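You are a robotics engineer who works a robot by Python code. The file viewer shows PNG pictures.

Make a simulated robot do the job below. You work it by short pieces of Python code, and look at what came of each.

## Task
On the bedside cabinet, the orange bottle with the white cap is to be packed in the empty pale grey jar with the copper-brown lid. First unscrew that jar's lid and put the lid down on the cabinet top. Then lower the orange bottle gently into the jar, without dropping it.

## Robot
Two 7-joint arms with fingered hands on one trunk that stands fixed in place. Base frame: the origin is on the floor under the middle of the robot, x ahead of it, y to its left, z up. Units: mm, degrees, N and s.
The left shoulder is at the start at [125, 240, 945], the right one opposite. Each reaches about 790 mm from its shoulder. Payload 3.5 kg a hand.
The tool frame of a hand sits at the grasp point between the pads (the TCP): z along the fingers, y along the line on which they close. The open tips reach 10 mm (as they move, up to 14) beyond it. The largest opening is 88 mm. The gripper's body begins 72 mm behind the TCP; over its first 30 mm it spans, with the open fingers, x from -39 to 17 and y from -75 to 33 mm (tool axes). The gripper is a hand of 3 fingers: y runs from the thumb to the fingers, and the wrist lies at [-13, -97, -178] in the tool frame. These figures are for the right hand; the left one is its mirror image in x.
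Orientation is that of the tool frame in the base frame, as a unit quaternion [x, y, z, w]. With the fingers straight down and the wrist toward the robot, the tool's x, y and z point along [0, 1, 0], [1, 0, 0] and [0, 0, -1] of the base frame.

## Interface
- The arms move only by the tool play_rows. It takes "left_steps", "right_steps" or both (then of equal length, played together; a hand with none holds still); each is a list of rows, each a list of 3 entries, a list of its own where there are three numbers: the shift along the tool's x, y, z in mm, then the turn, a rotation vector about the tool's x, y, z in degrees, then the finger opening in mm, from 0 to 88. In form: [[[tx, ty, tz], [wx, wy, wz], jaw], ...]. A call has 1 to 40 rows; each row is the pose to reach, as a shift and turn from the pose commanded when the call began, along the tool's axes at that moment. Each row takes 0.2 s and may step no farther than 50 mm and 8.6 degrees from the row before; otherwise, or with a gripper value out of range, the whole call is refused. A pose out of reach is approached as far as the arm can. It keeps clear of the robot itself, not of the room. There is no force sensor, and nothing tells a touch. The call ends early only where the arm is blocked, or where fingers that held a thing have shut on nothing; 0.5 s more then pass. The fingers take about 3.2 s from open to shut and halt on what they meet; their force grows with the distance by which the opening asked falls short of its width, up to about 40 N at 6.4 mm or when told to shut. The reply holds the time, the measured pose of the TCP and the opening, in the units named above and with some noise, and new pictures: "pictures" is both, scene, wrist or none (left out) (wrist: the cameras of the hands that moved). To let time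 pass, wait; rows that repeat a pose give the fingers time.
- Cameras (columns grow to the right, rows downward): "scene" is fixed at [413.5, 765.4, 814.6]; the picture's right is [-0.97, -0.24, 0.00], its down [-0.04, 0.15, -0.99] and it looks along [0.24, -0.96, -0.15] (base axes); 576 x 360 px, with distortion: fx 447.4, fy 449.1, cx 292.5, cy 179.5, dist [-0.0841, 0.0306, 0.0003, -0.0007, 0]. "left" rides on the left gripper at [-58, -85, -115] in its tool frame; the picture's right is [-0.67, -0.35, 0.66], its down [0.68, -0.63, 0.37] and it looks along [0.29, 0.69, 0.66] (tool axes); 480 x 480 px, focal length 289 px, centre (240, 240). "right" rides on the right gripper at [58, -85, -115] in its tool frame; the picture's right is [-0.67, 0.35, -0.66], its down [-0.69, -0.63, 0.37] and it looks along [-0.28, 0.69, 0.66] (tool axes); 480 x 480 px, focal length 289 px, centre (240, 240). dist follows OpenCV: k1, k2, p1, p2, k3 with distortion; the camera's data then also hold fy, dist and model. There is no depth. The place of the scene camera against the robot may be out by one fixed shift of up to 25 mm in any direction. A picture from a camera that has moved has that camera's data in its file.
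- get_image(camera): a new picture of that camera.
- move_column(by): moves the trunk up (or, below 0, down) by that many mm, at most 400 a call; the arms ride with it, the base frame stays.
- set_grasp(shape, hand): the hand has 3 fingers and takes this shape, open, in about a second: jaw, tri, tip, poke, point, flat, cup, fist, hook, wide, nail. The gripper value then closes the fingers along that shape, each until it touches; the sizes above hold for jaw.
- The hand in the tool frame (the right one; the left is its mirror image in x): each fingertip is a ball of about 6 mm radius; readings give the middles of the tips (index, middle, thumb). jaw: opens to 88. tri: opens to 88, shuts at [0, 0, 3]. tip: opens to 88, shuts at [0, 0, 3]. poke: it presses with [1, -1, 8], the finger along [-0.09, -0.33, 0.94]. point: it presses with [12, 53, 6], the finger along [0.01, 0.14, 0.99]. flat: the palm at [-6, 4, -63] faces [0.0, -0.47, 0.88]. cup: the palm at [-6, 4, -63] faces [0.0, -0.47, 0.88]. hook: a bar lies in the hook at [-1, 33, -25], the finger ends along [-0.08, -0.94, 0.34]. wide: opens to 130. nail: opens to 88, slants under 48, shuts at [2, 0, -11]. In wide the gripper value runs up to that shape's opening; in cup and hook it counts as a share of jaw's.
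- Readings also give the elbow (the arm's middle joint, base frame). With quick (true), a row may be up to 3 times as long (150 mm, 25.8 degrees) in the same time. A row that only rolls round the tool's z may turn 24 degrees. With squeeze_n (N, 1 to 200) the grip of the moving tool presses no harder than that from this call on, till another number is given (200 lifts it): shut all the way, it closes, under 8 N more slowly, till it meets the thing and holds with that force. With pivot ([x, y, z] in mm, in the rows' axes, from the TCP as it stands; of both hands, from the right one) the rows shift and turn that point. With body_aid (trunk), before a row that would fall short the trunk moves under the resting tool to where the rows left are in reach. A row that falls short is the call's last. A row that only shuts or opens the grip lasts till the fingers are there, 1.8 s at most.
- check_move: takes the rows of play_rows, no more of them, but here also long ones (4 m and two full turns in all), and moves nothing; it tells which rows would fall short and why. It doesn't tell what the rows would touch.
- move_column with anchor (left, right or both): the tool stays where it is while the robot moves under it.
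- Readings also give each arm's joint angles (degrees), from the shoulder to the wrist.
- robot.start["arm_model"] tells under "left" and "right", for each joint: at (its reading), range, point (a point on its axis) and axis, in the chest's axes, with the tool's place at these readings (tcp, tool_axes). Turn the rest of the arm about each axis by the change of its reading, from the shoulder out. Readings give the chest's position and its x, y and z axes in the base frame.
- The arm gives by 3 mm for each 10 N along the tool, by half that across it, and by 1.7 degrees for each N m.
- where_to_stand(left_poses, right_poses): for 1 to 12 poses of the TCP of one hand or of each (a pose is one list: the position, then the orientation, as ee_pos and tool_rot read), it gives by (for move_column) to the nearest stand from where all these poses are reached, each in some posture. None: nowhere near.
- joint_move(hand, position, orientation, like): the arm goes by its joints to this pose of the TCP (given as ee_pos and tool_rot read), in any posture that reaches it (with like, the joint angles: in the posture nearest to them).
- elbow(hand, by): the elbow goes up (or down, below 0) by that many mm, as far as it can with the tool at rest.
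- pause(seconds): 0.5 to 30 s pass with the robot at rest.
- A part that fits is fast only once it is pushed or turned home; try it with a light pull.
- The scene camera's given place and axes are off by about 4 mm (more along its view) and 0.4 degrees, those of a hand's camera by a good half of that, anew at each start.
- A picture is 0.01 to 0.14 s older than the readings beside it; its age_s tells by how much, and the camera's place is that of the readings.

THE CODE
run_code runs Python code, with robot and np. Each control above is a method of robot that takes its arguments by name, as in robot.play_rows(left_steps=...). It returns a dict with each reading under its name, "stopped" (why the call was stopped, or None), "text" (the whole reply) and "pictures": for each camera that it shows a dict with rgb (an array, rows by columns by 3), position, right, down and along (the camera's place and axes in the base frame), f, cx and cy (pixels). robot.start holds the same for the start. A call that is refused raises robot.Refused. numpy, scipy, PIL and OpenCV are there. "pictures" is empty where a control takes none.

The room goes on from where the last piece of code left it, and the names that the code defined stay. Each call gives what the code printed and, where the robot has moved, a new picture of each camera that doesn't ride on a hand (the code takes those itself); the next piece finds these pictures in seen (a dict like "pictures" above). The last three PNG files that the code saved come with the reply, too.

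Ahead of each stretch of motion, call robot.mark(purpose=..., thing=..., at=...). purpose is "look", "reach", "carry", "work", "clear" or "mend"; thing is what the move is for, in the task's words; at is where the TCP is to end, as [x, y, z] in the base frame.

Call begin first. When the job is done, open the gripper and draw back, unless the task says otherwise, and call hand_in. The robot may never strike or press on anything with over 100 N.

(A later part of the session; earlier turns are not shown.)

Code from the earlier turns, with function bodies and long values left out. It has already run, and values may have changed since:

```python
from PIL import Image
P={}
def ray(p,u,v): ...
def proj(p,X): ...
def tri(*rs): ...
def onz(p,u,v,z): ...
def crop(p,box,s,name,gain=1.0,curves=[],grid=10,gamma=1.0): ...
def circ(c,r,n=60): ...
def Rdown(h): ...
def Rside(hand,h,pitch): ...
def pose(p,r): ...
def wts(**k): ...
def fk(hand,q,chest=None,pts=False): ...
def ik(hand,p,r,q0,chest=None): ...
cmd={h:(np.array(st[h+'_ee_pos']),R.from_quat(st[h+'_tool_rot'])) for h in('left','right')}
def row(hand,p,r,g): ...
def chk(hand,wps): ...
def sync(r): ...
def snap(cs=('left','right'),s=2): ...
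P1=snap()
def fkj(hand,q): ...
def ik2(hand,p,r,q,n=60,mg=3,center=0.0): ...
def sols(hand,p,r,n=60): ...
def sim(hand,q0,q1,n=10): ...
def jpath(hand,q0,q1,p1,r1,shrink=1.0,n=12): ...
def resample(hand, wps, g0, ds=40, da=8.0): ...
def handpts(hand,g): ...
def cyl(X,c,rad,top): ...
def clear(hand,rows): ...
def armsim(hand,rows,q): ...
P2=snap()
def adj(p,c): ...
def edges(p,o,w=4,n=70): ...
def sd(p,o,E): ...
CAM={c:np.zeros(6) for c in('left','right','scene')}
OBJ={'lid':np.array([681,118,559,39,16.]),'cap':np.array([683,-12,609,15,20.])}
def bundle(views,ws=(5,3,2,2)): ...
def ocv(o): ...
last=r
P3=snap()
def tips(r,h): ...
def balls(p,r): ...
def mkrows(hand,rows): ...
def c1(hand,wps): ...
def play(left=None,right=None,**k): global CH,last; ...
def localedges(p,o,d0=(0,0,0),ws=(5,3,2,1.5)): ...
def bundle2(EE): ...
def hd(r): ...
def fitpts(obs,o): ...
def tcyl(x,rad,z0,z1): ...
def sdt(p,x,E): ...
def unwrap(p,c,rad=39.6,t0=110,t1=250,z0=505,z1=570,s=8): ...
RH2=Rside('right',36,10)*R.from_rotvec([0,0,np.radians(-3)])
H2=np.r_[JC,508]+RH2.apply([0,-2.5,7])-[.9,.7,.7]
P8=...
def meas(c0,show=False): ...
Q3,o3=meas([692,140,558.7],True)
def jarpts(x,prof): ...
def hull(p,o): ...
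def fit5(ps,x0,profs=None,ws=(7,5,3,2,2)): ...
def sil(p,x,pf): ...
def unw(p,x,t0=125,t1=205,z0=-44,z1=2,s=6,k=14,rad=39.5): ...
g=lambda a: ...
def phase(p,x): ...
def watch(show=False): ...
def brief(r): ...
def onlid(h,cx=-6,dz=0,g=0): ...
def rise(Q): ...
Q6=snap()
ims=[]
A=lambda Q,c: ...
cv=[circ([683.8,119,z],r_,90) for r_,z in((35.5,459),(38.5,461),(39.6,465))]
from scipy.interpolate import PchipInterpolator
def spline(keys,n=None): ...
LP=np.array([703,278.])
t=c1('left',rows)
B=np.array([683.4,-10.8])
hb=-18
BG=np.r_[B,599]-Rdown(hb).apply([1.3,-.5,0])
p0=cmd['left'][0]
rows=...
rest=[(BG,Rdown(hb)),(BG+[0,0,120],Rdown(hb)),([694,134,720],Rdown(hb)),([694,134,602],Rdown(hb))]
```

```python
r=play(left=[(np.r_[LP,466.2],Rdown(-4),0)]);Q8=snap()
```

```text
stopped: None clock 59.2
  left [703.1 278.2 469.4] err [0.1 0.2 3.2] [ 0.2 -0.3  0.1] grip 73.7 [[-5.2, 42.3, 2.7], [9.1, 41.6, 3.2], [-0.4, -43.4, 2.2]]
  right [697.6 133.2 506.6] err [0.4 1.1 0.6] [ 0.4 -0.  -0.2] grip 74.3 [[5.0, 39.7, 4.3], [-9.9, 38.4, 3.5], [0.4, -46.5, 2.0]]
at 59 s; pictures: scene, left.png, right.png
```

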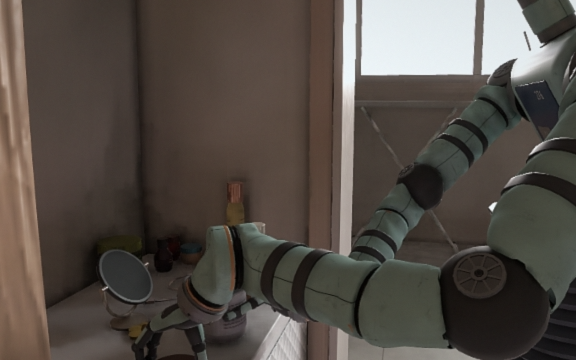

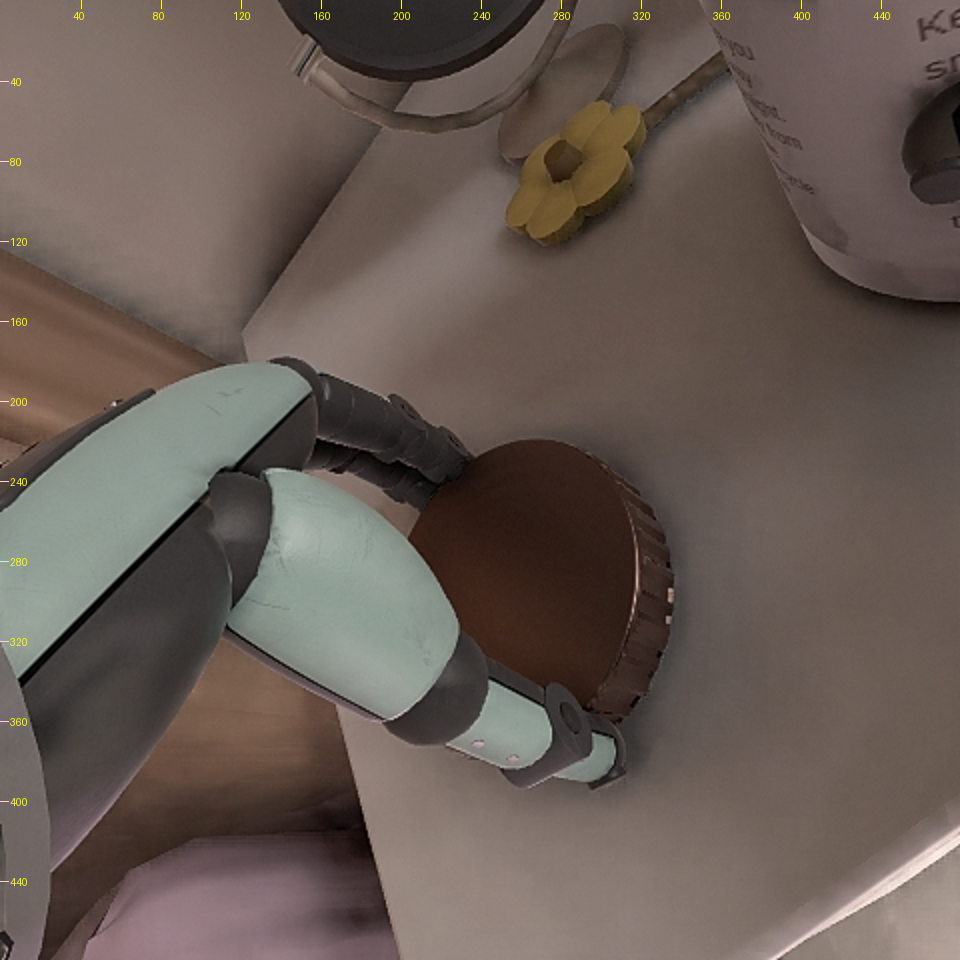

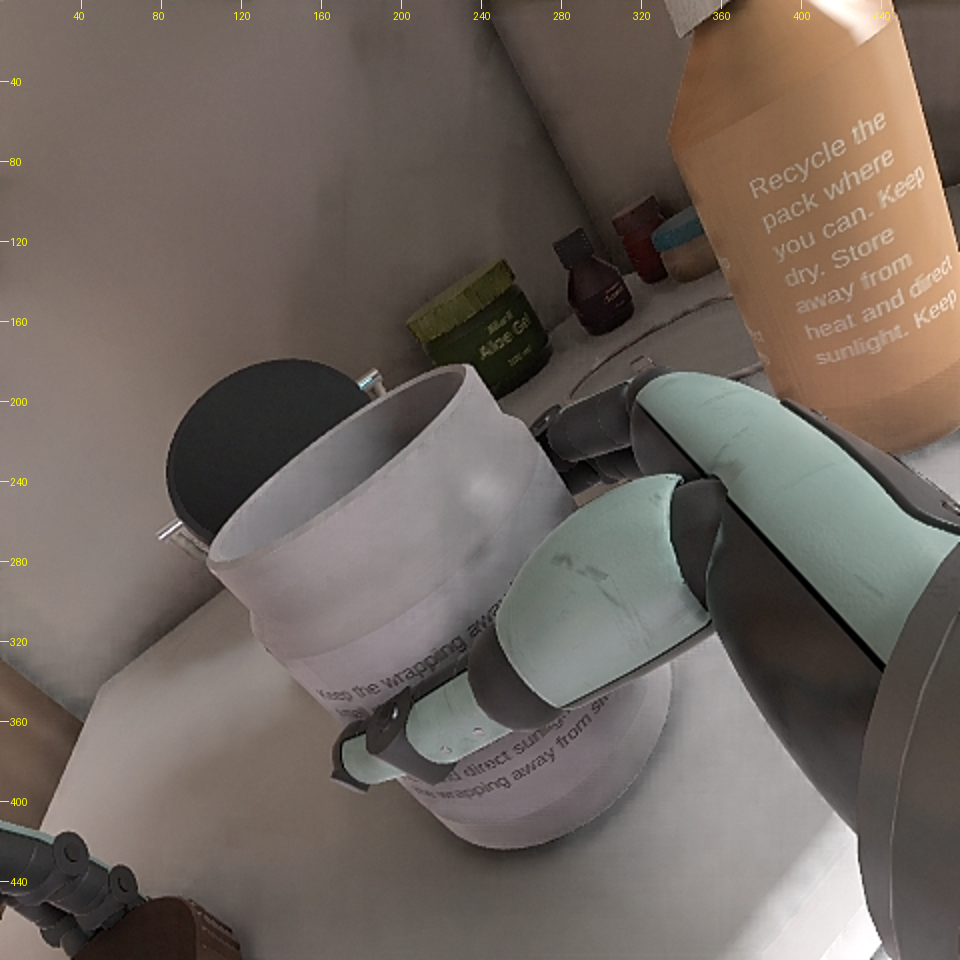

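```python
rows[0]=(rows[0][0]+[0,0,-.5],rows[0][1],86)
robot.mark(purpose='clear',thing='copper-brown lid',at=rows[1][0].tolist())
r=play(left=[(rows[0][0],rows[0][1],86),(rows[1][0],rows[1][1],96)])
robot.mark(purpose='reach',thing='orange bottle with the white cap',at=BG.tolist())
r=play(left=rows[2:]);Q9=snap()
pl=A(Q9,'left');e,o=localedges(pl,OBJ['cap']);print(len(e),o.round(1),last['left_joint angles'],last['left_elbow'])
crop(pl,(200,220,420,440),4,'a.png',1.2,ocv(OBJ['cap'])+[circ([*B,460],26)]+balls(pl,last),grid=20,gamma=.9)
```

```text
stopped: None clock 60.6
  left [703.  278.8 467.9] err [ 0.   0.8 -0.3] [ 0.2 -0.2  0.1] grip 99.9 [[-4.2, 53.0, 1.2], [9.8, 54.0, 1.6], [-1.6, -53.7, -1.9]]
  right [697.7 133.2 506.6] err [0.5 1.1 0.6] [ 0.4 -0.  -0.2] grip 74.3 [[5.0, 39.7, 4.3], [-9.9, 38.4, 3.5], [0.4, -46.5, 2.0]]
stopped: None clock 63.7
  left [681.4 -12.3 629.9] err [-2.1 -0.1 -1.1] [-0.  -0.2  0.3] grip 53.2 [[-5.2, 31.4, 3.9], [8.1, 32.4, 3.1], [0.4, -31.6, 2.9]]
  right [697.8 133.2 506.7] err [0.6 1.1 0.7] [ 0.3 -0.1 -0.3] grip 81.5 [[3.6, 39.0, 4.1], [-9.4, 39.2, 5.5], [0.4, -46.5, 2.0]]
94 [686.2 -10.1 606.9  15.1  20.6] [86.4, 25.9, -41.9, 88.4, 60.7, -100.7, 74.0] [448.3, 262.3, 726.2]
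at 64 s; pictures: scene, left.png, right.png, a.png
```

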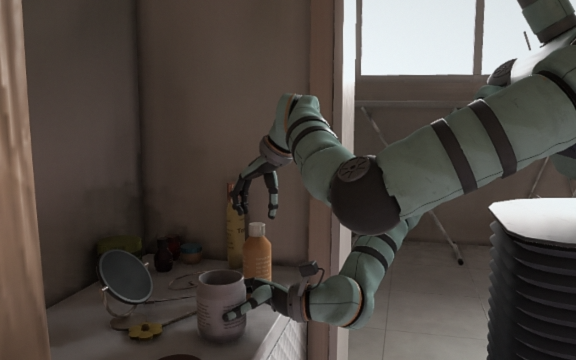

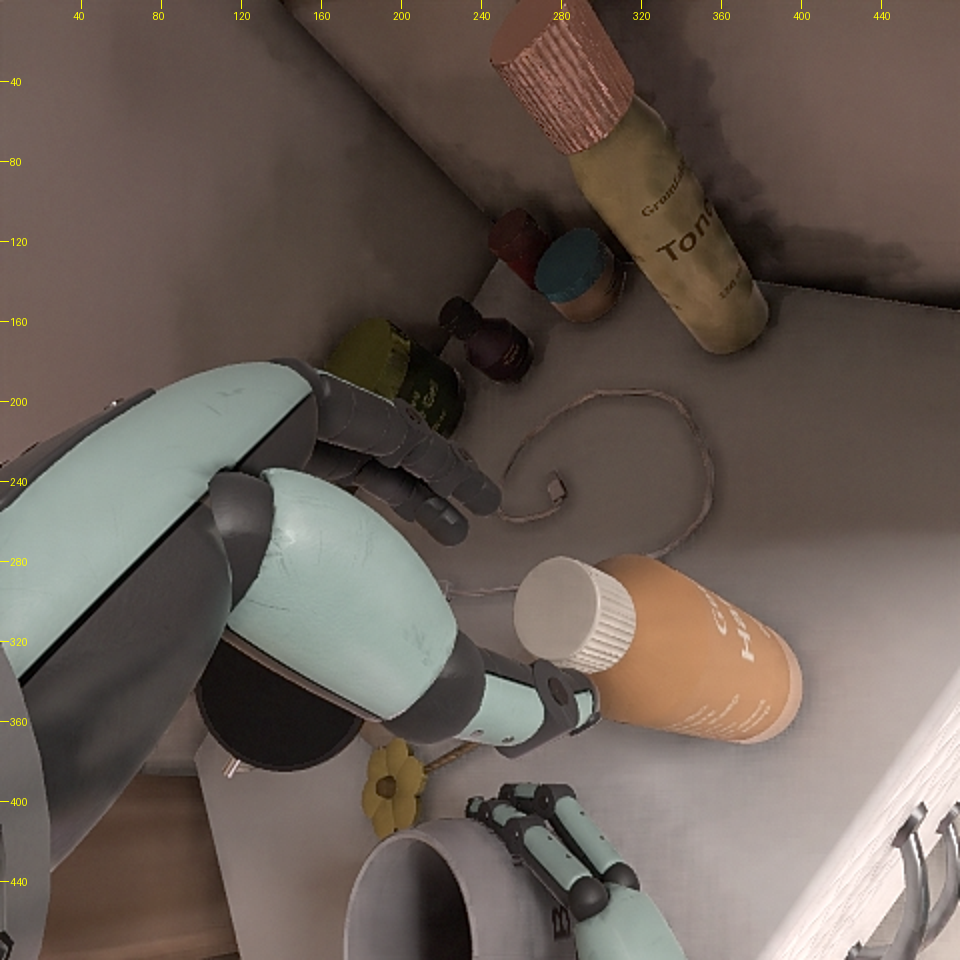

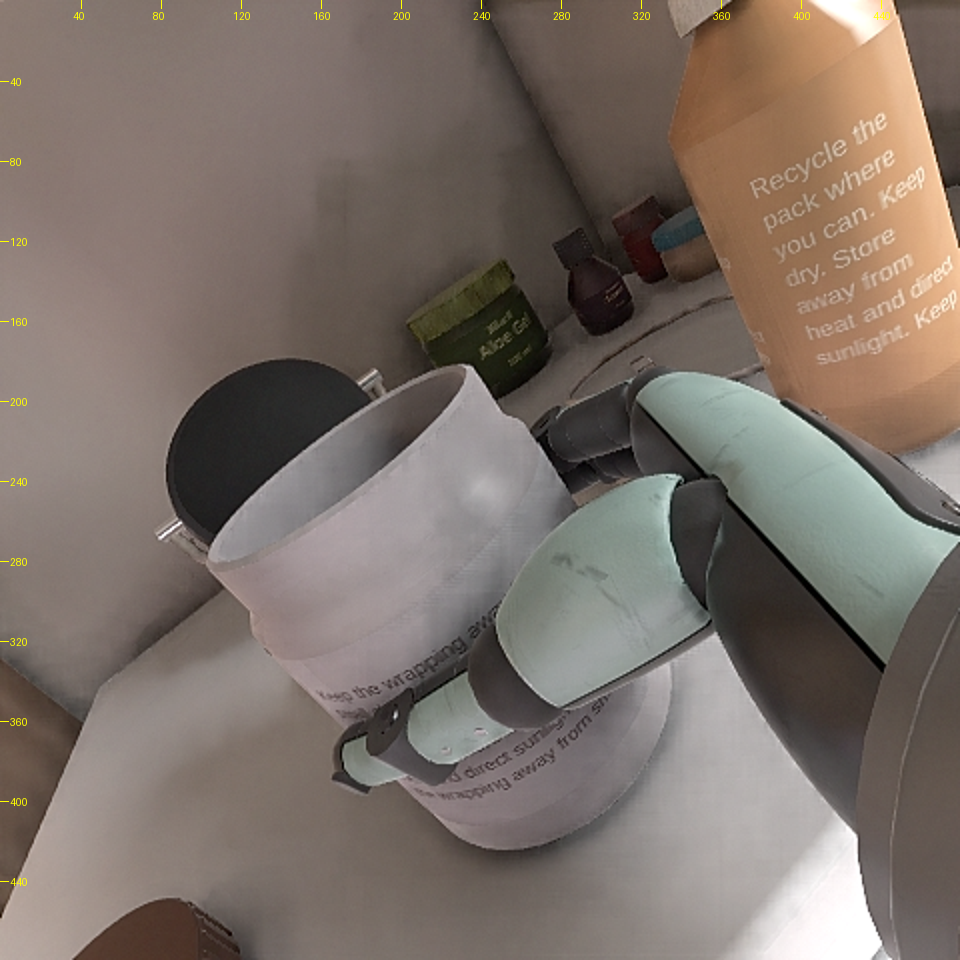

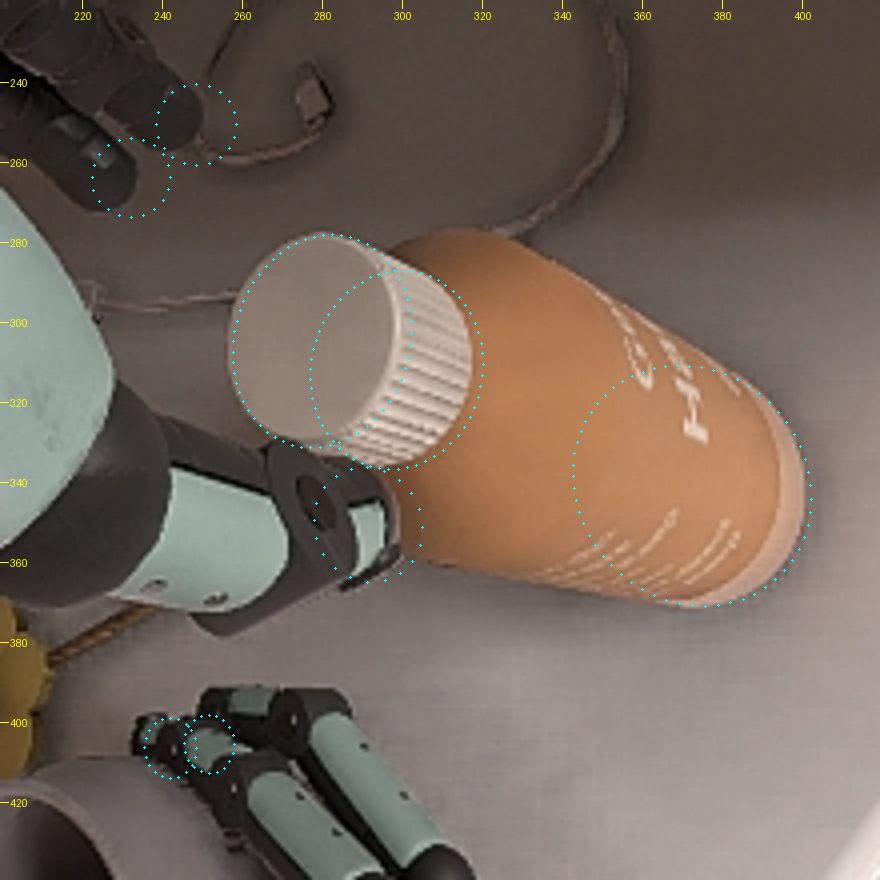

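```python
BG=np.array([685.2,-12,601.5]);Rb=Rdown(hb)
r=play(left=[(BG+[-.7,0,21],Rb,50),(BG+[0,0,10],Rb,48),(BG+[0,0,3],Rb,45),(BG,Rb,42),(BG,Rb,0)],squeeze_n=25);Q10=snap()
pl=A(Q10,'left');e,o=localedges(pl,OBJ['cap']);print(len(e),o.round(1))
pr=A(Q10,'right')
crop(pr,(80,150,300,330),4,'a.png',1.2,[circ([693.6,133.5,556.5],36.3),circ([693.6,133.5,556.5],34)],grid=20,gamma=.9)
```

```text
stopped: None clock 66.5
  left [685.1 -13.1 602. ] err [-0.1 -1.1  0.5] [-0.1 -0.2  0.3] grip 20.0 [[-4.2, 16.2, 2.8], [8.6, 14.9, 3.0], [-0.8, -19.1, 1.8]]
  right [697.7 133.3 506.7] err [0.5 1.2 0.7] [ 0.3 -0.1 -0.3] grip 81.5 [[3.6, 39.0, 4.1], [-9.4, 39.2, 5.5], [0.4, -46.5, 2.0]]
71 [686.8 -12.6 608.7  15.1  20.6]
at 67 s; pictures: scene, left.png, right.png, a.png
```

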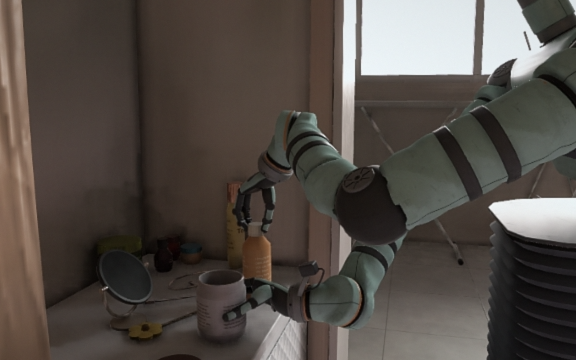

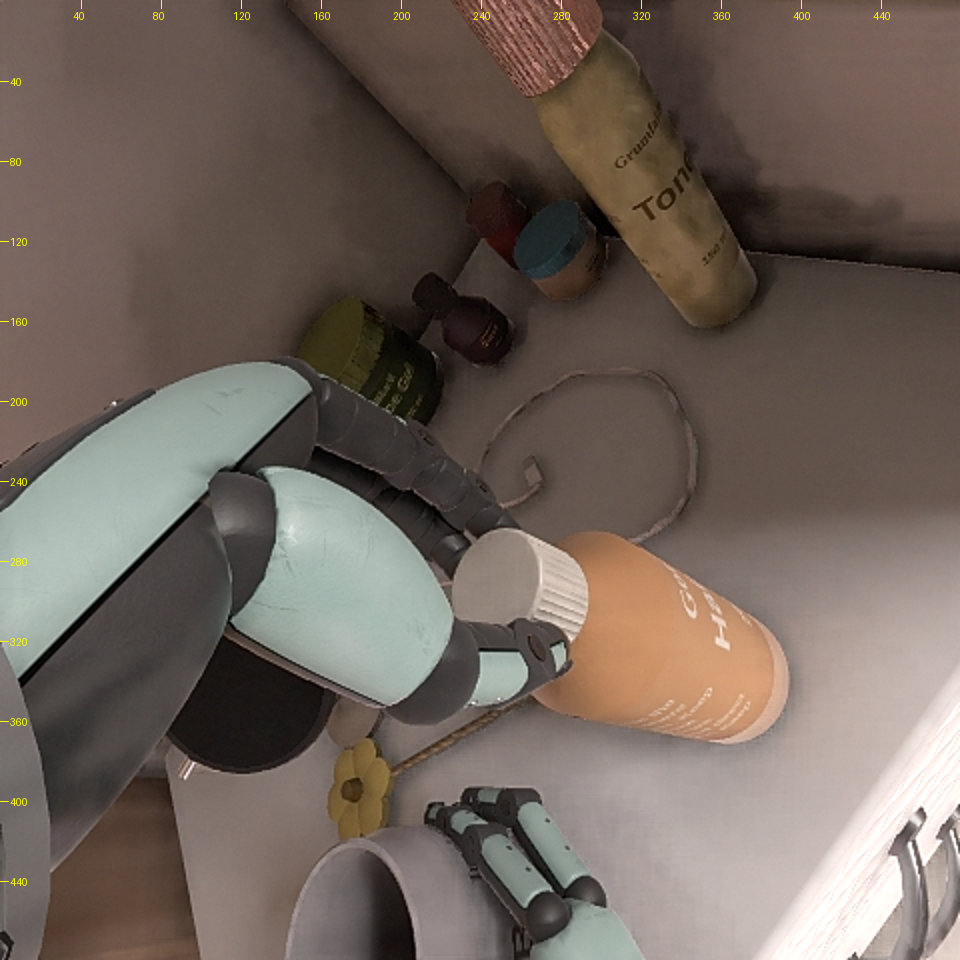

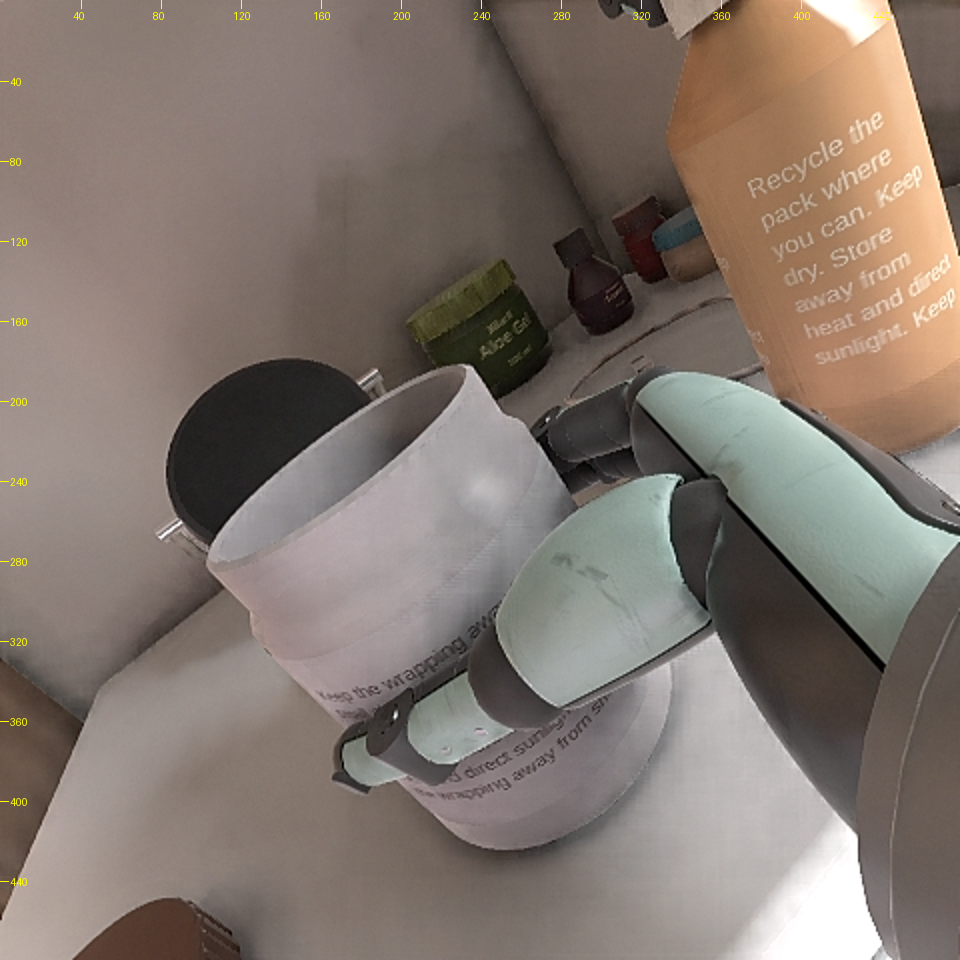

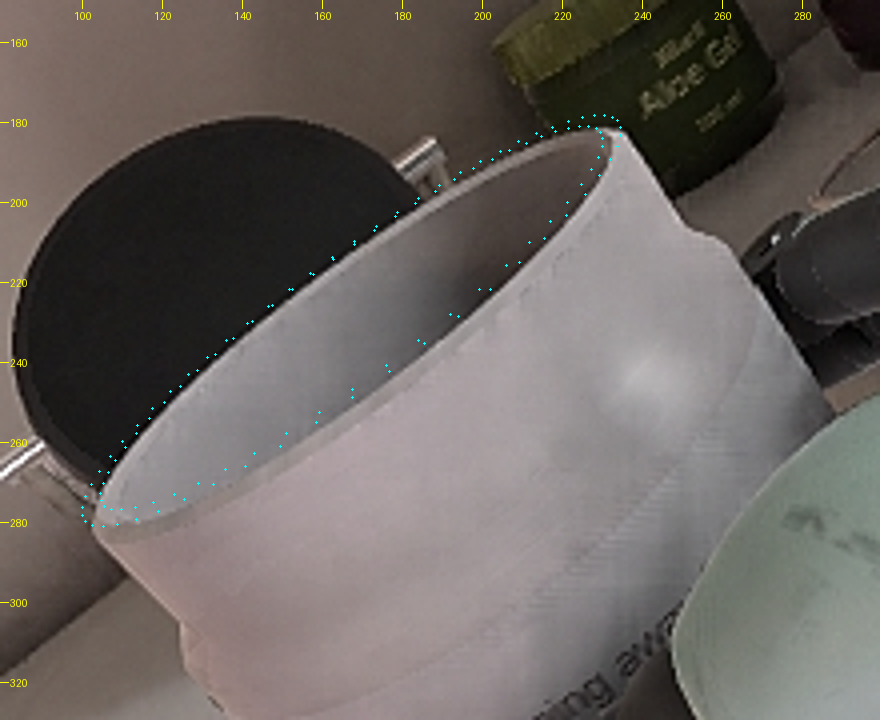

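```python
def capin(Q):
    e,o=localedges(A(Q,'left'),np.r_[np.array(last['left_ee_pos'])+[1.7,.5,6.7],OBJ['cap'][3:]]);d=o[:3]-last['left_ee_pos'];print('cap rel',len(e),d.round(1));return d
T0=np.array([695.8,133.0])
robot.mark(purpose='carry',thing='orange bottle with the white cap',at=[*T0,606])
r=play(left=[(BG+[0,0,z],Rb,0) for z in(3,9,16)]);Q11=snap();d=capin(Q11)
if abs(d[2]-6.7)<1.5:
    p0=cmd['left'][0]
    rows=spline([(0,p0,hb,0),(1,p0+[0,0,10],hb,0),(4,[686,-6,685],hb,0),(7,[688,25,722],hb,0),(10,[692,85,728],hb,0),(13,[695.4,127,720],hb,0),(15,[*T0,709],hb,0)])
    t=c1('left',rows);print(t)
    if t.startswith('every'):
        r=play(left=rows);Q12=snap();capin(Q12)
```

```text
stopped: None clock 67.7
  left [684.9 -12.6 617.6] err [-0.3 -0.6  0.1] [-0.1 -0.2  0.3] grip 18.9 [[-5.7, 16.4, 2.6], [10.0, 15.1, 3.1], [-0.8, -19.1, 1.8]]
  right [697.8 133.3 506.5] err [0.6 1.2 0.5] [ 0.6 -0.2 -0.3] grip 81.5 [[4.9, 38.7, 4.0], [-8.4, 38.9, 3.6], [0.4, -46.5, 2.0]]
cap rel 68 [2.2 2.1 7.2]
every row is in reach
stopped: None clock 71.1
  left [695.4 134.1 709.3] err [-0.4  1.1  0.3] [0.  0.  0.2] grip 18.7 [[-5.7, 16.4, 2.6], [10.0, 15.1, 3.1], [-0.8, -19.1, 1.8]]
  right [697.8 133.3 506.4] err [0.6 1.2 0.4] [ 0.3 -0.1 -0.3] grip 81.5 [[4.9, 38.7, 4.0], [-8.4, 38.9, 3.6], [0.4, -46.5, 2.0]]
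cap rel 70 [ 1.7 -0.   5.7]
at 71 s; pictures: scene, left.png, right.png
```

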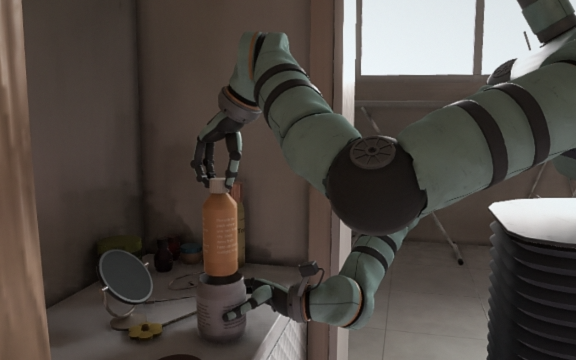

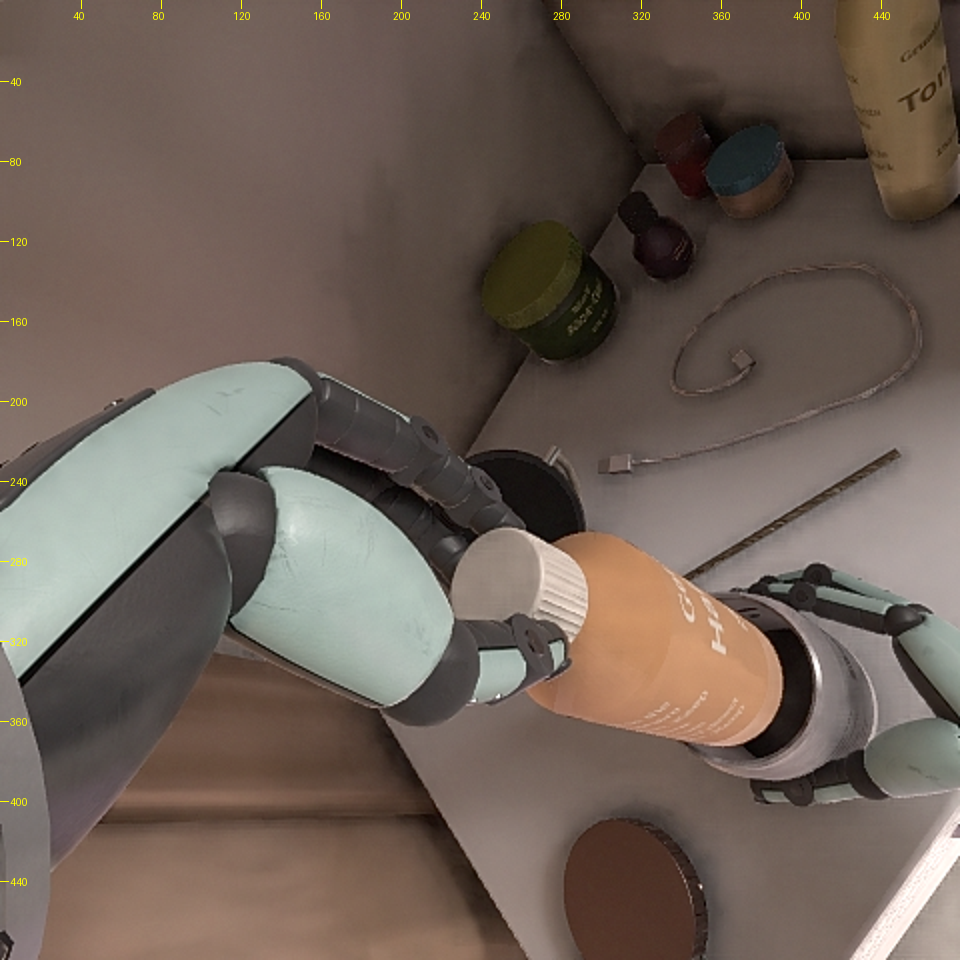

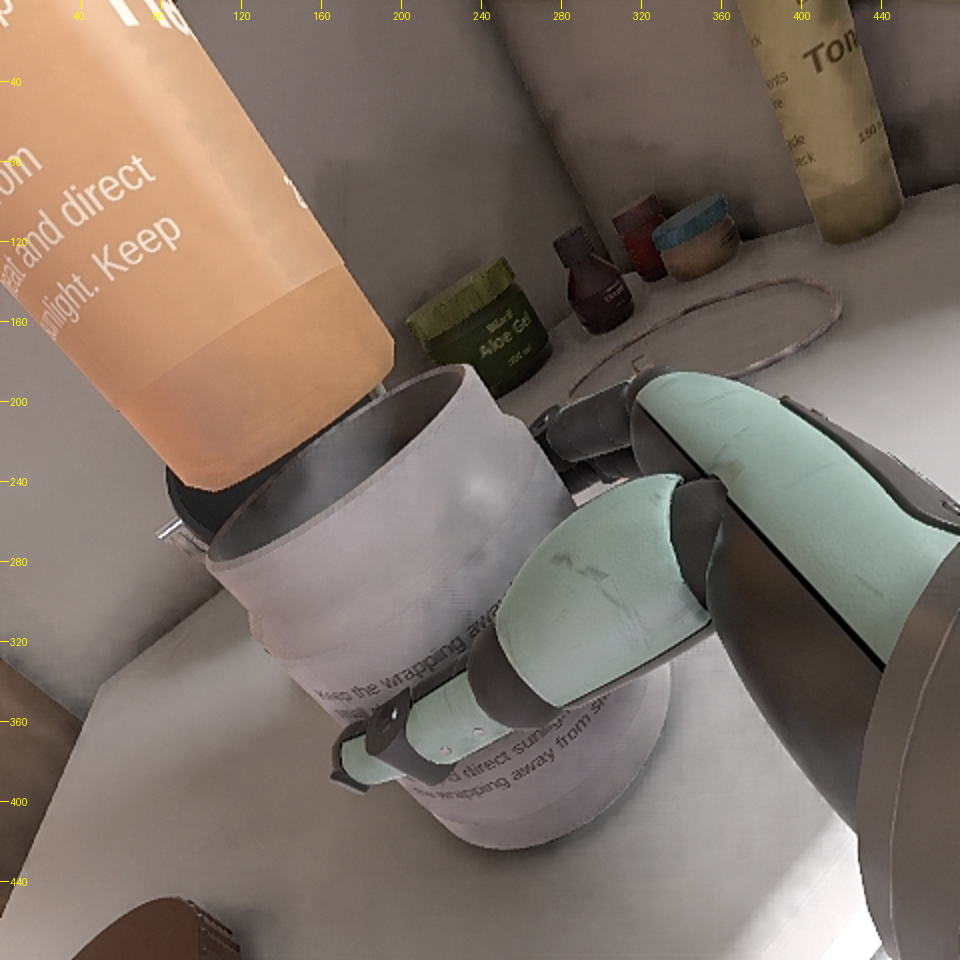

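```python
pr=A(Q12,'right');pl=A(Q12,'left');psn=adj(seen['scene'],CAM['scene'])
def az(p,u,v):
    o,d=ray(p,u,v);return np.arctan2(d[1],d[0])
D=np.linalg.norm(pr['position'][:2]-[693.6,133.5])
a=[az(pr,83,233),az(pr,197,171)];b=[az(pr,104,283),az(pr,236,184)];a2=[az(pr,10,154),az(pr,110,34)]
print('view az',np.degrees(np.mean(b)),'lateral',(np.mean(a)-np.mean(b))*D,(np.mean(a2)-np.mean(b))*D,'radii',np.sin((a[0]-a[1])/2)*D,np.sin((b[0]-b[1])/2)*D)
BP=[(15.1,0),(15.1,-20.6),(27,-43),(27,-144),(24.5,-149.3)]
xb0,n=fit5([A(P,'scene'),A(P8,'right'),A(Q9,'left'),A(P2,'right')],np.array([683.8,-10.7,608.5,0,0]),profs=(BP[2:],BP[:2]),ws=(4,3,2));print('at rest',xb0.round(1),n)
xb,n=fit5([pr,pl,psn],np.array([696,135.5,715.5,.5,-.5]),profs=(BP[2:],BP[:2]));print(xb.round(1),n,'bottom',jarpts(xb,BP[-1:]).mean(0).round(1))
cv=[circ([693.8,133.5,555.2],36),circ([693.8,133.5,555.2],33.6)]
crop(pl,(300,260,460,420),6,'a.png',1.2,cv+[jarpts(xb,BP[3:4])],grid=20,gamma=.9)
crop(psn,(180,160,270,300),8,'b.png',1.5,cv+[jarpts(xb,BP[2:4])],gamma=.8)
```

```text
view az -3.6892100336817193 lateral 1.9661244431654337 0.6000574050157503 radii 26.870273466048715 36.12994813760731
Traceback (most recent call last):
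  File "code53", line 9, in <module>
    xb0,n=fit5([A(P,'scene'),A(P8,'right'),A(Q9,'left'),A(P2,'right')],np.array([683.8,-10.7,608.5,0,0]),profs=(BP[2:],BP[:2]),ws=(4,3,2));print('at rest',xb0.round(1),n)
          ~~~~^^^^^^^^^^^^^^^^^^^^^^^^^^^^^^^^^^^^^^^^^^^^^^^^^^^^^^^^^^^^^^^^^^^^^^^^^^^^^^^^^^^^^^^^^^^^^^^^^^^^^^^^^^^^^^^^^^^^^^^^^^^^
  File "code36", line 14, in fit5
    s=least_squares(lambda y:np.r_[np.concatenate([sd(p,(y,pf),e) for p,pf,e in E]),(y-x0)*.05],x,loss='cauchy',f_scale=max(.6,w/4));x=s.x
  File "code36", line 14, in <lambda>
    s=least_squares(lambda y:np.r_[np.concatenate([sd(p,(y,pf),e) for p,pf,e in E]),(y-x0)*.05],x,loss='cauchy',f_scale=max(.6,w/4));x=s.x
                                                   ~~^^^^^^^^^^^^
  File "code16", line 22, in sd
    uv,hl=hull(p,o);return (E@hl.equations[:,:2].T+hl.equations[:,2]).max(1)
                            ~^~~~~~~~~~~~~~~~~~~~~
ValueError: matmul: Input operand 1 has a mismatch in its core dimension 0, with gufunc signature (n?,k),(k,m?)->(n?,m?) (size 2 is different from 0)
at 71 s; pictures: none, as the robot has not moved
```

```python
def sd(p,o,E):
    uv,hl=hull(p,o);return (np.reshape(E,(-1,2))@hl.equations[:,:2].T+hl.equations[:,2]).max(1)
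xb0,n=fit5([A(P,'scene'),A(P8,'right'),A(Q9,'left'),A(P2,'right')],np.array([683.8,-10.7,608.5,0,0]),profs=(BP[2:],BP[:2]),ws=(4,3,2));print('at rest',xb0.round(1),n)
xb,n=fit5([pr,pl,psn],np.array([696,135.5,715.5,.5,-.5]),profs=(BP[2:],BP[:2]));print(xb.round(1),n,'bottom',jarpts(xb,BP[-1:]).mean(0).round(1))
cv=[circ([693.8,133.5,555.2],36),circ([693.8,133.5,555.2],33.6)]
crop(pl,(300,260,460,420),6,'a.png',1.2,cv+[jarpts(xb,BP[3:4])],grid=20,gamma=.9)
crop(psn,(180,160,270,300),8,'b.png',1.5,cv+[jarpts(xb,BP[2:4])],gamma=.8)
```

```text
at rest [683.4 -10.9 609.7   0.   -0.3] 477
[696.  133.6 716.1   1.4   0.5] 299 bottom [694.8 137.2 566.9]
at 71 s; pictures: a.png, b.png
```

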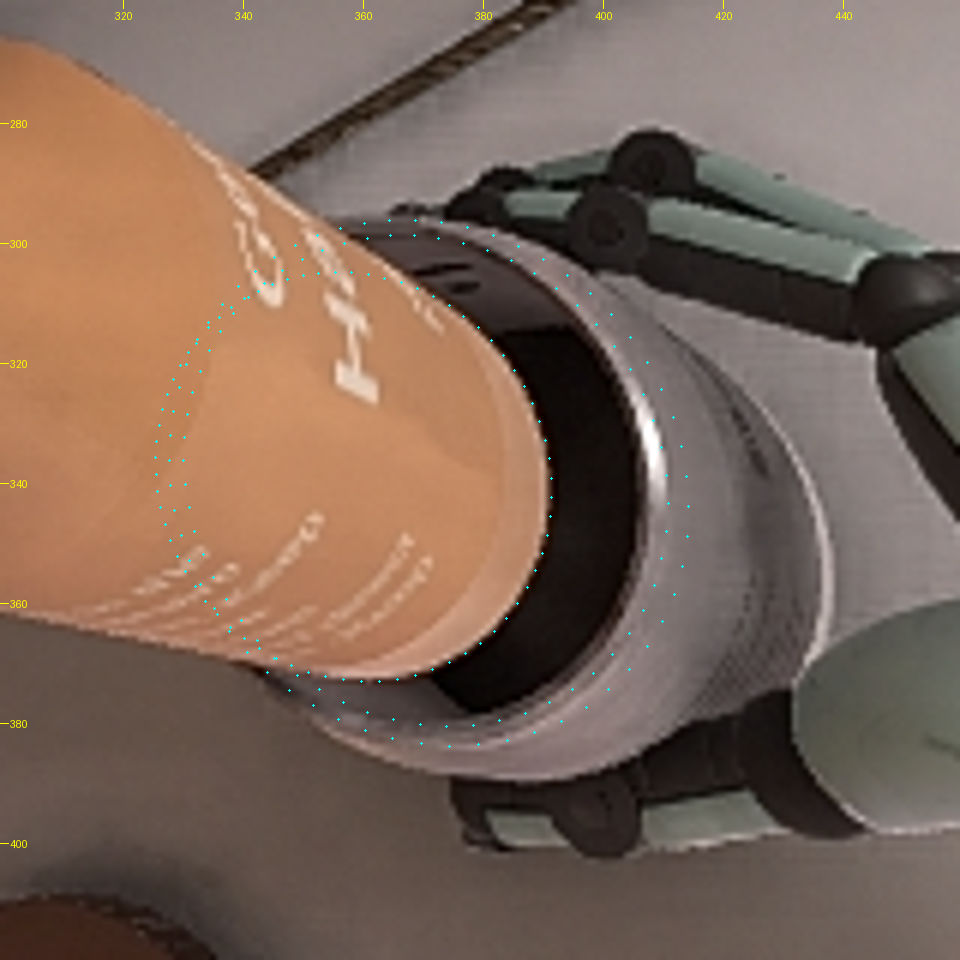

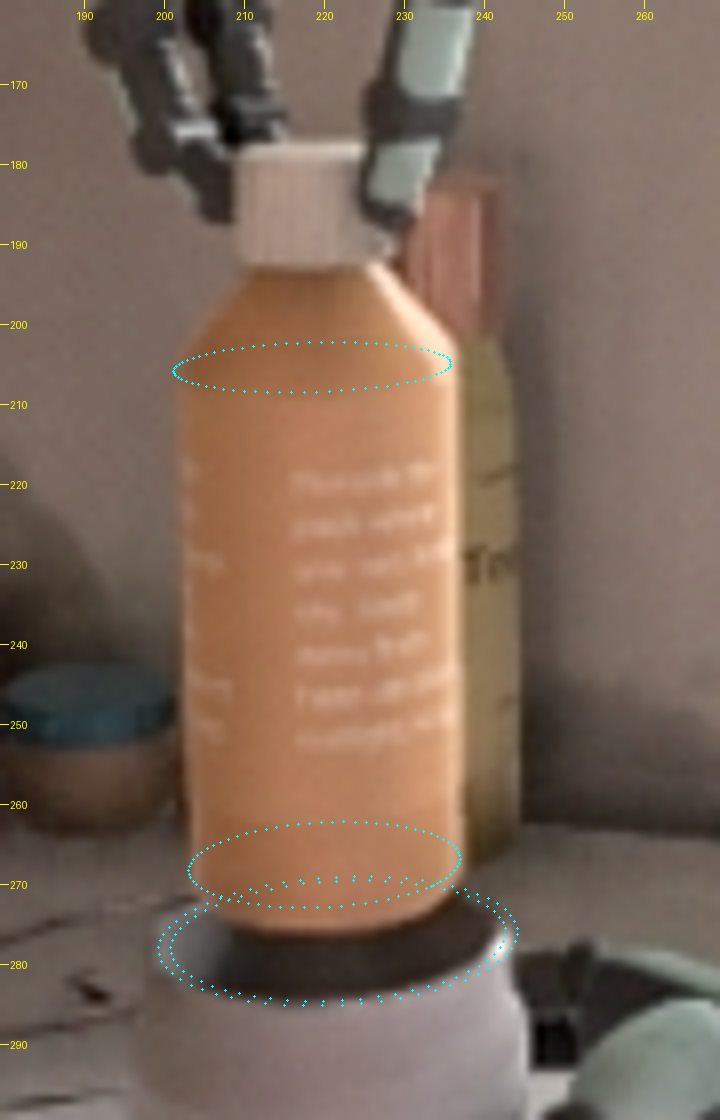

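```python
T1=T0+[0,-2.2];p0=cmd['left'][0]
rows=spline([(0,p0,hb,0),(1,[*(T0+[0,-1.6]),705],hb,0),(3,[*T1,692],hb,0),(6,[*T1,660],hb,0),(9,[*(T1+[0,.6]),627],hb,0),(11,[*(T1+[0,.8]),614],hb,0),(13,[*(T1+[0,.8]),608.5],hb,0)])
print(c1('left',rows))
r=play(left=rows);Q13=snap();capin(Q13)
```

```text
every row is in reach
stopped: None clock 74.0
  left [696.  131.9 609.9] err [0.2 0.3 1.4] [0.  0.  0.2] grip 18.4 [[-5.7, 16.4, 2.6], [10.0, 15.1, 3.1], [-0.5, -18.0, 2.0]]
  right [697.8 133.3 506.4] err [0.6 1.2 0.4] [ 0.3 -0.1 -0.3] grip 81.5 [[4.9, 38.7, 4.0], [-8.4, 38.9, 3.6], [0.4, -46.5, 2.0]]
cap rel 68 [2.1 1.2 5. ]
at 74 s; pictures: scene, left.png, right.png
```

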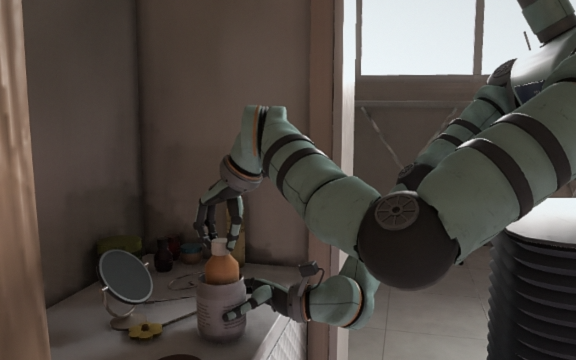

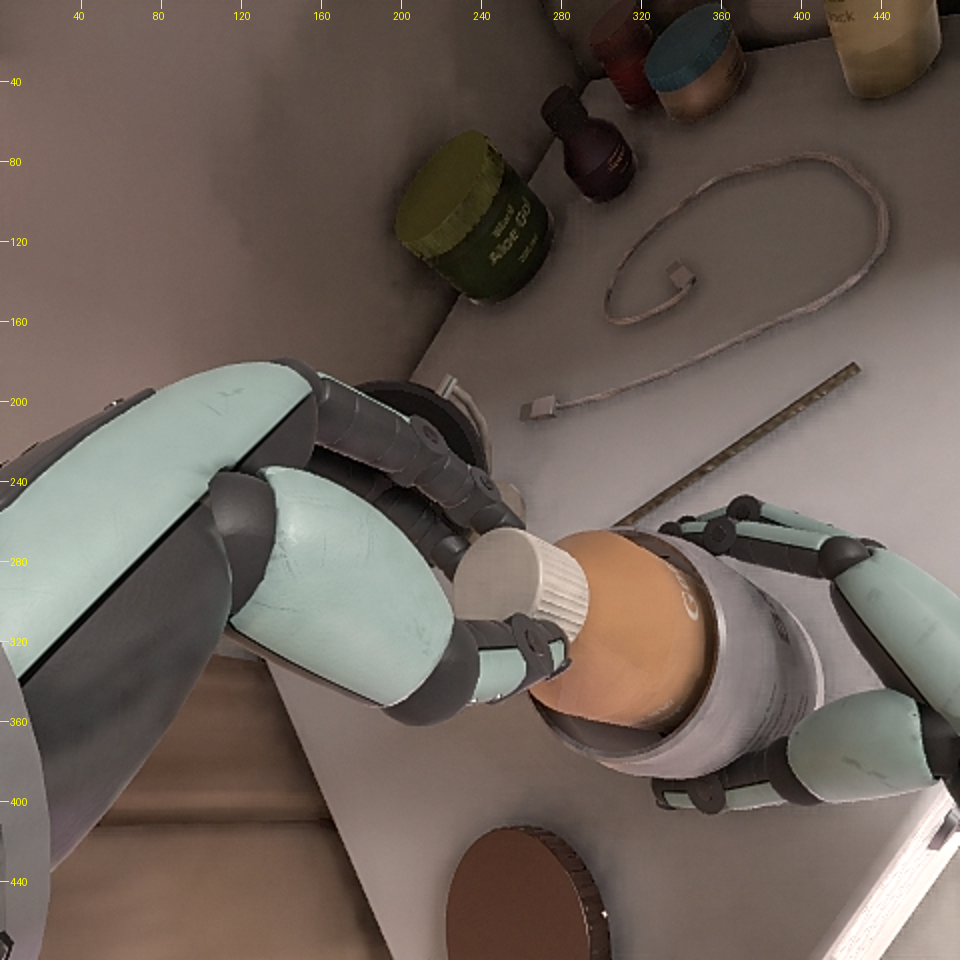

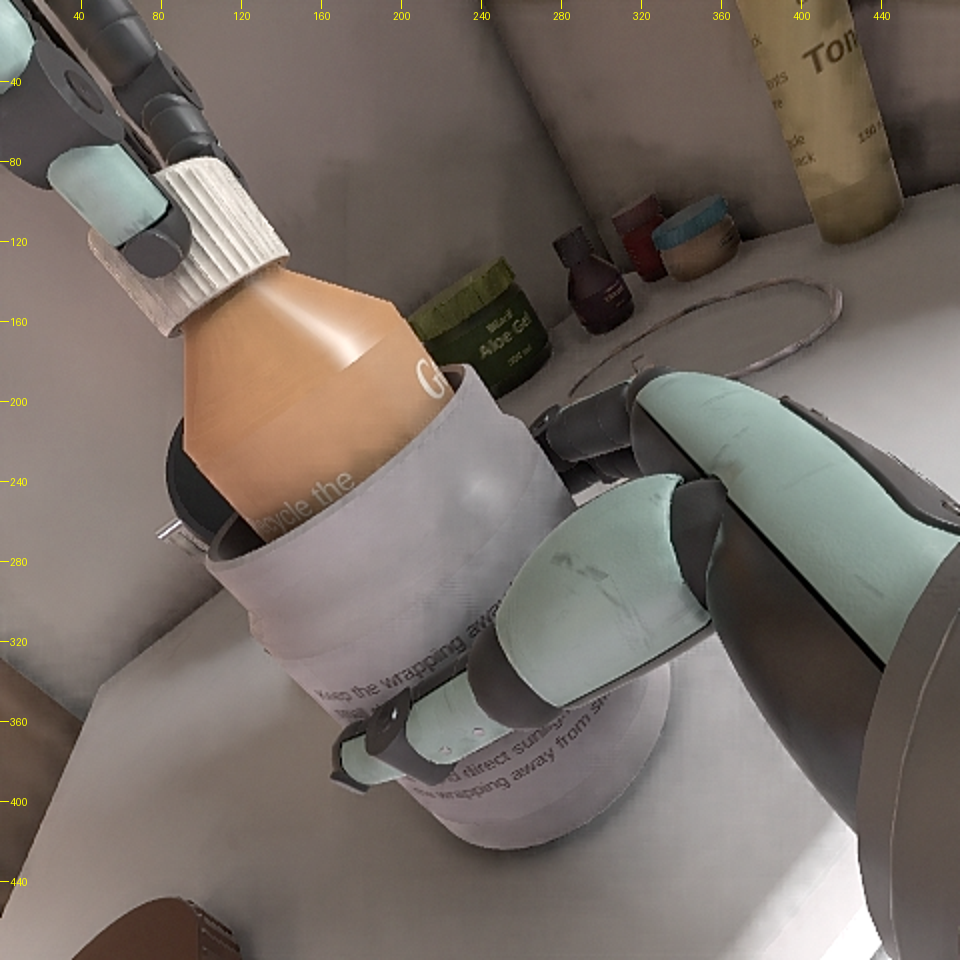

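```python
def capR():
    p=adj(robot.get_image(camera='right')['pictures']['right'],CAM['right'])
    x,n=fit5([p],np.r_[np.array(last['left_ee_pos'])+[0,0,6],1,0],profs=(BP[:2],BP[1:3]),ws=(5,3,2));print('  cap by right',x.round(1),n);return x
capR()
for zs in((606.5,604.5),(602.5,),(600.7,),(599,)):
    r=play(left=[(np.r_[T1+[-.3,1.2],z],Rb,0) for z in zs]);capR()
    if r['left_ee_pos'][2]-zs[-1]>2.6:break
Q14=snap();capin(Q14)
```

```text
cap by right [693.4 131.1 615.6   0.2  -1.9] 116
stopped: None clock 74.6
  left [694.6 132.3 607.2] err [-0.9  0.3  2.7] [0.  0.  0.2] grip 18.5 [[-5.4, 15.8, 3.2], [10.0, 15.1, 3.1], [-0.8, -18.9, 2.4]]
  right [697.8 133.2 506.4] err [0.6 1.1 0.4] [ 0.6 -0.2 -0.3] grip 81.5 [[4.9, 38.7, 4.0], [-8.2, 38.6, 5.5], [0.4, -46.5, 2.0]]
  cap by right [692.6 132.1 613.   -0.1  -1. ] 116
cap rel 69 [0.8 0.9 5.8]
at 75 s; pictures: scene, left.png, right.png
```

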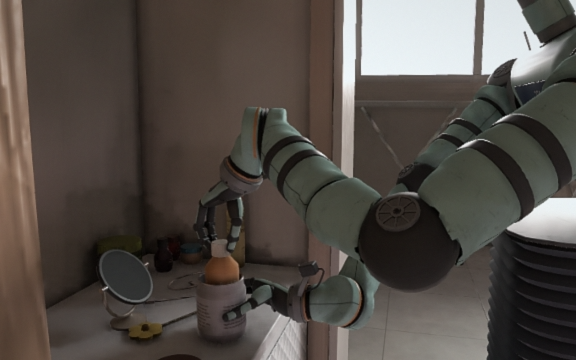

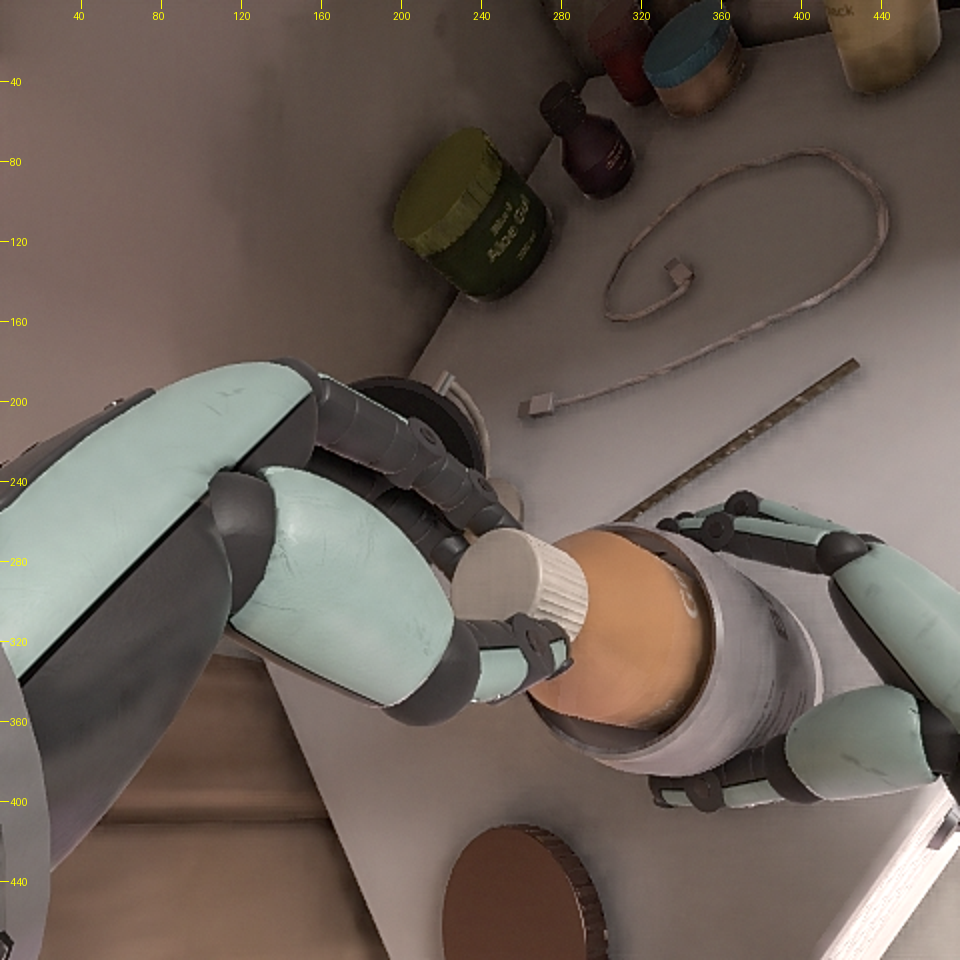

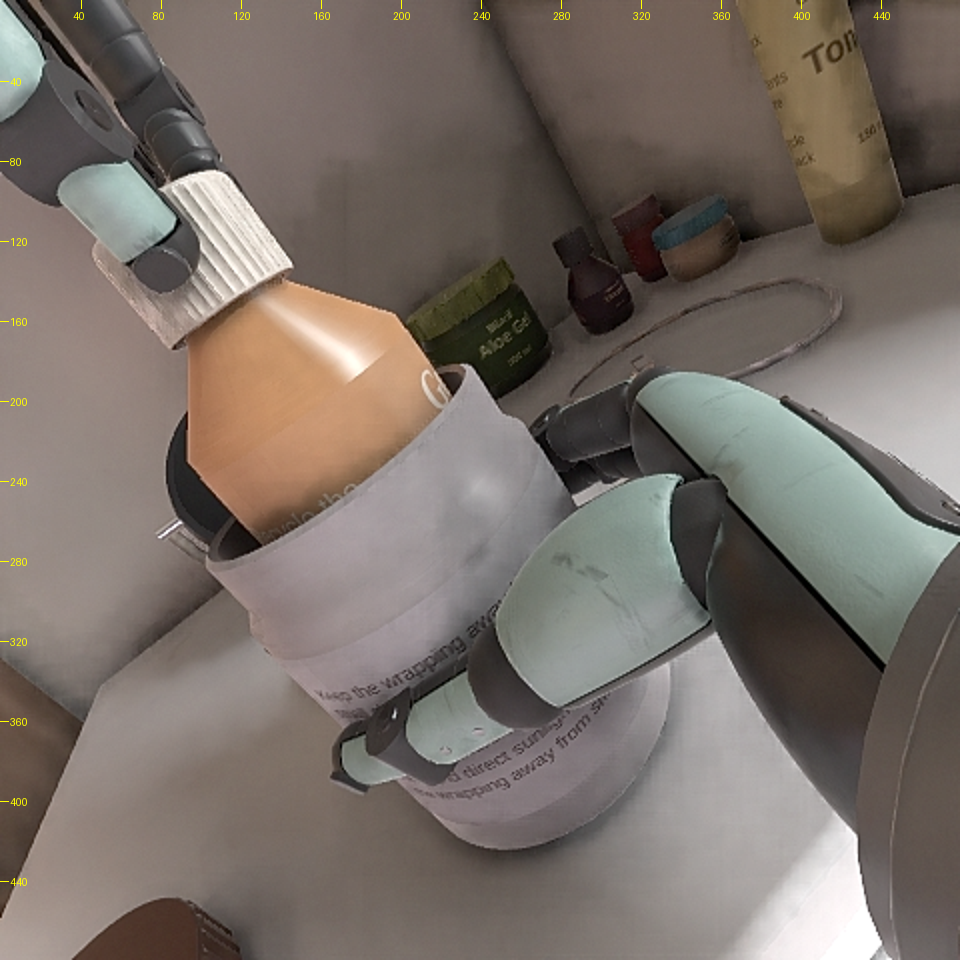

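```python
p0=cmd['left'][0]
rl=spline([(0,p0,hb,26),(1,p0+[0,0,.5],hb,30),(2,p0+[0,0,1],hb,38),(3,p0+[0,0,1],hb,46),(4,p0+[0,0,4],hb,52),(6,p0+[0,0,35],hb,60),(9,[670,165,700],-14,70),(12,[620,215,730],-8,76),(13,[613,222,732],-7,76)])
f=PchipInterpolator([0,4,5,7,10,12,13],[0,0,4,35,100,128,132]);gr=[76,84,92,100,106]+[108]*8
rr=[(H2+RH2.apply([0,-min(2,float(f(i+1))),-float(f(i+1))])+[0,0,max(0,float(f(i+1))-50)*.2],RH2,gr[i]) for i in range(13)]
t=robot.check_move(left_steps=mkrows('left',rl),right_steps=mkrows('right',rr))['text'];print(t)
if t.startswith('every'):
    robot.mark(purpose='clear',thing='orange bottle and pale grey jar',at=rl[-1][0].tolist())
    r=play(left=rl,right=rr);Q15=snap(('left','right','scene'))
```

```text
every row is in reach
left fingertips at the last pose, as now bent (base frame): [[628.0, 214.0, 729.0], [628.0, 229.0, 729.0], [593.0, 223.0, 730.0]]
right fingertips at the last pose, as now bent (base frame): [[618.0, 30.0, 552.0], [618.0, 28.0, 538.0], [566.0, 96.0, 543.0]]
stopped: None clock 79.5
  left [612.1 222.4 733. ] err [-0.9  0.4  1. ] [ 0.1 -0.1 -0.1] grip 76.1 [[-5.0, 43.6, 2.6], [9.3, 43.9, 3.8], [-0.2, -44.1, 2.9]]
  right [591.5  58.3 545.8] err [0.7 1.  0.6] [ 0.3  0.  -0.3] grip 108.3 [[5.6, 58.8, -4.0], [-9.4, 60.3, -1.2], [0.2, -60.2, -4.9]]
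at 80 s; pictures: scene, left.png, right.png, scene.png
```

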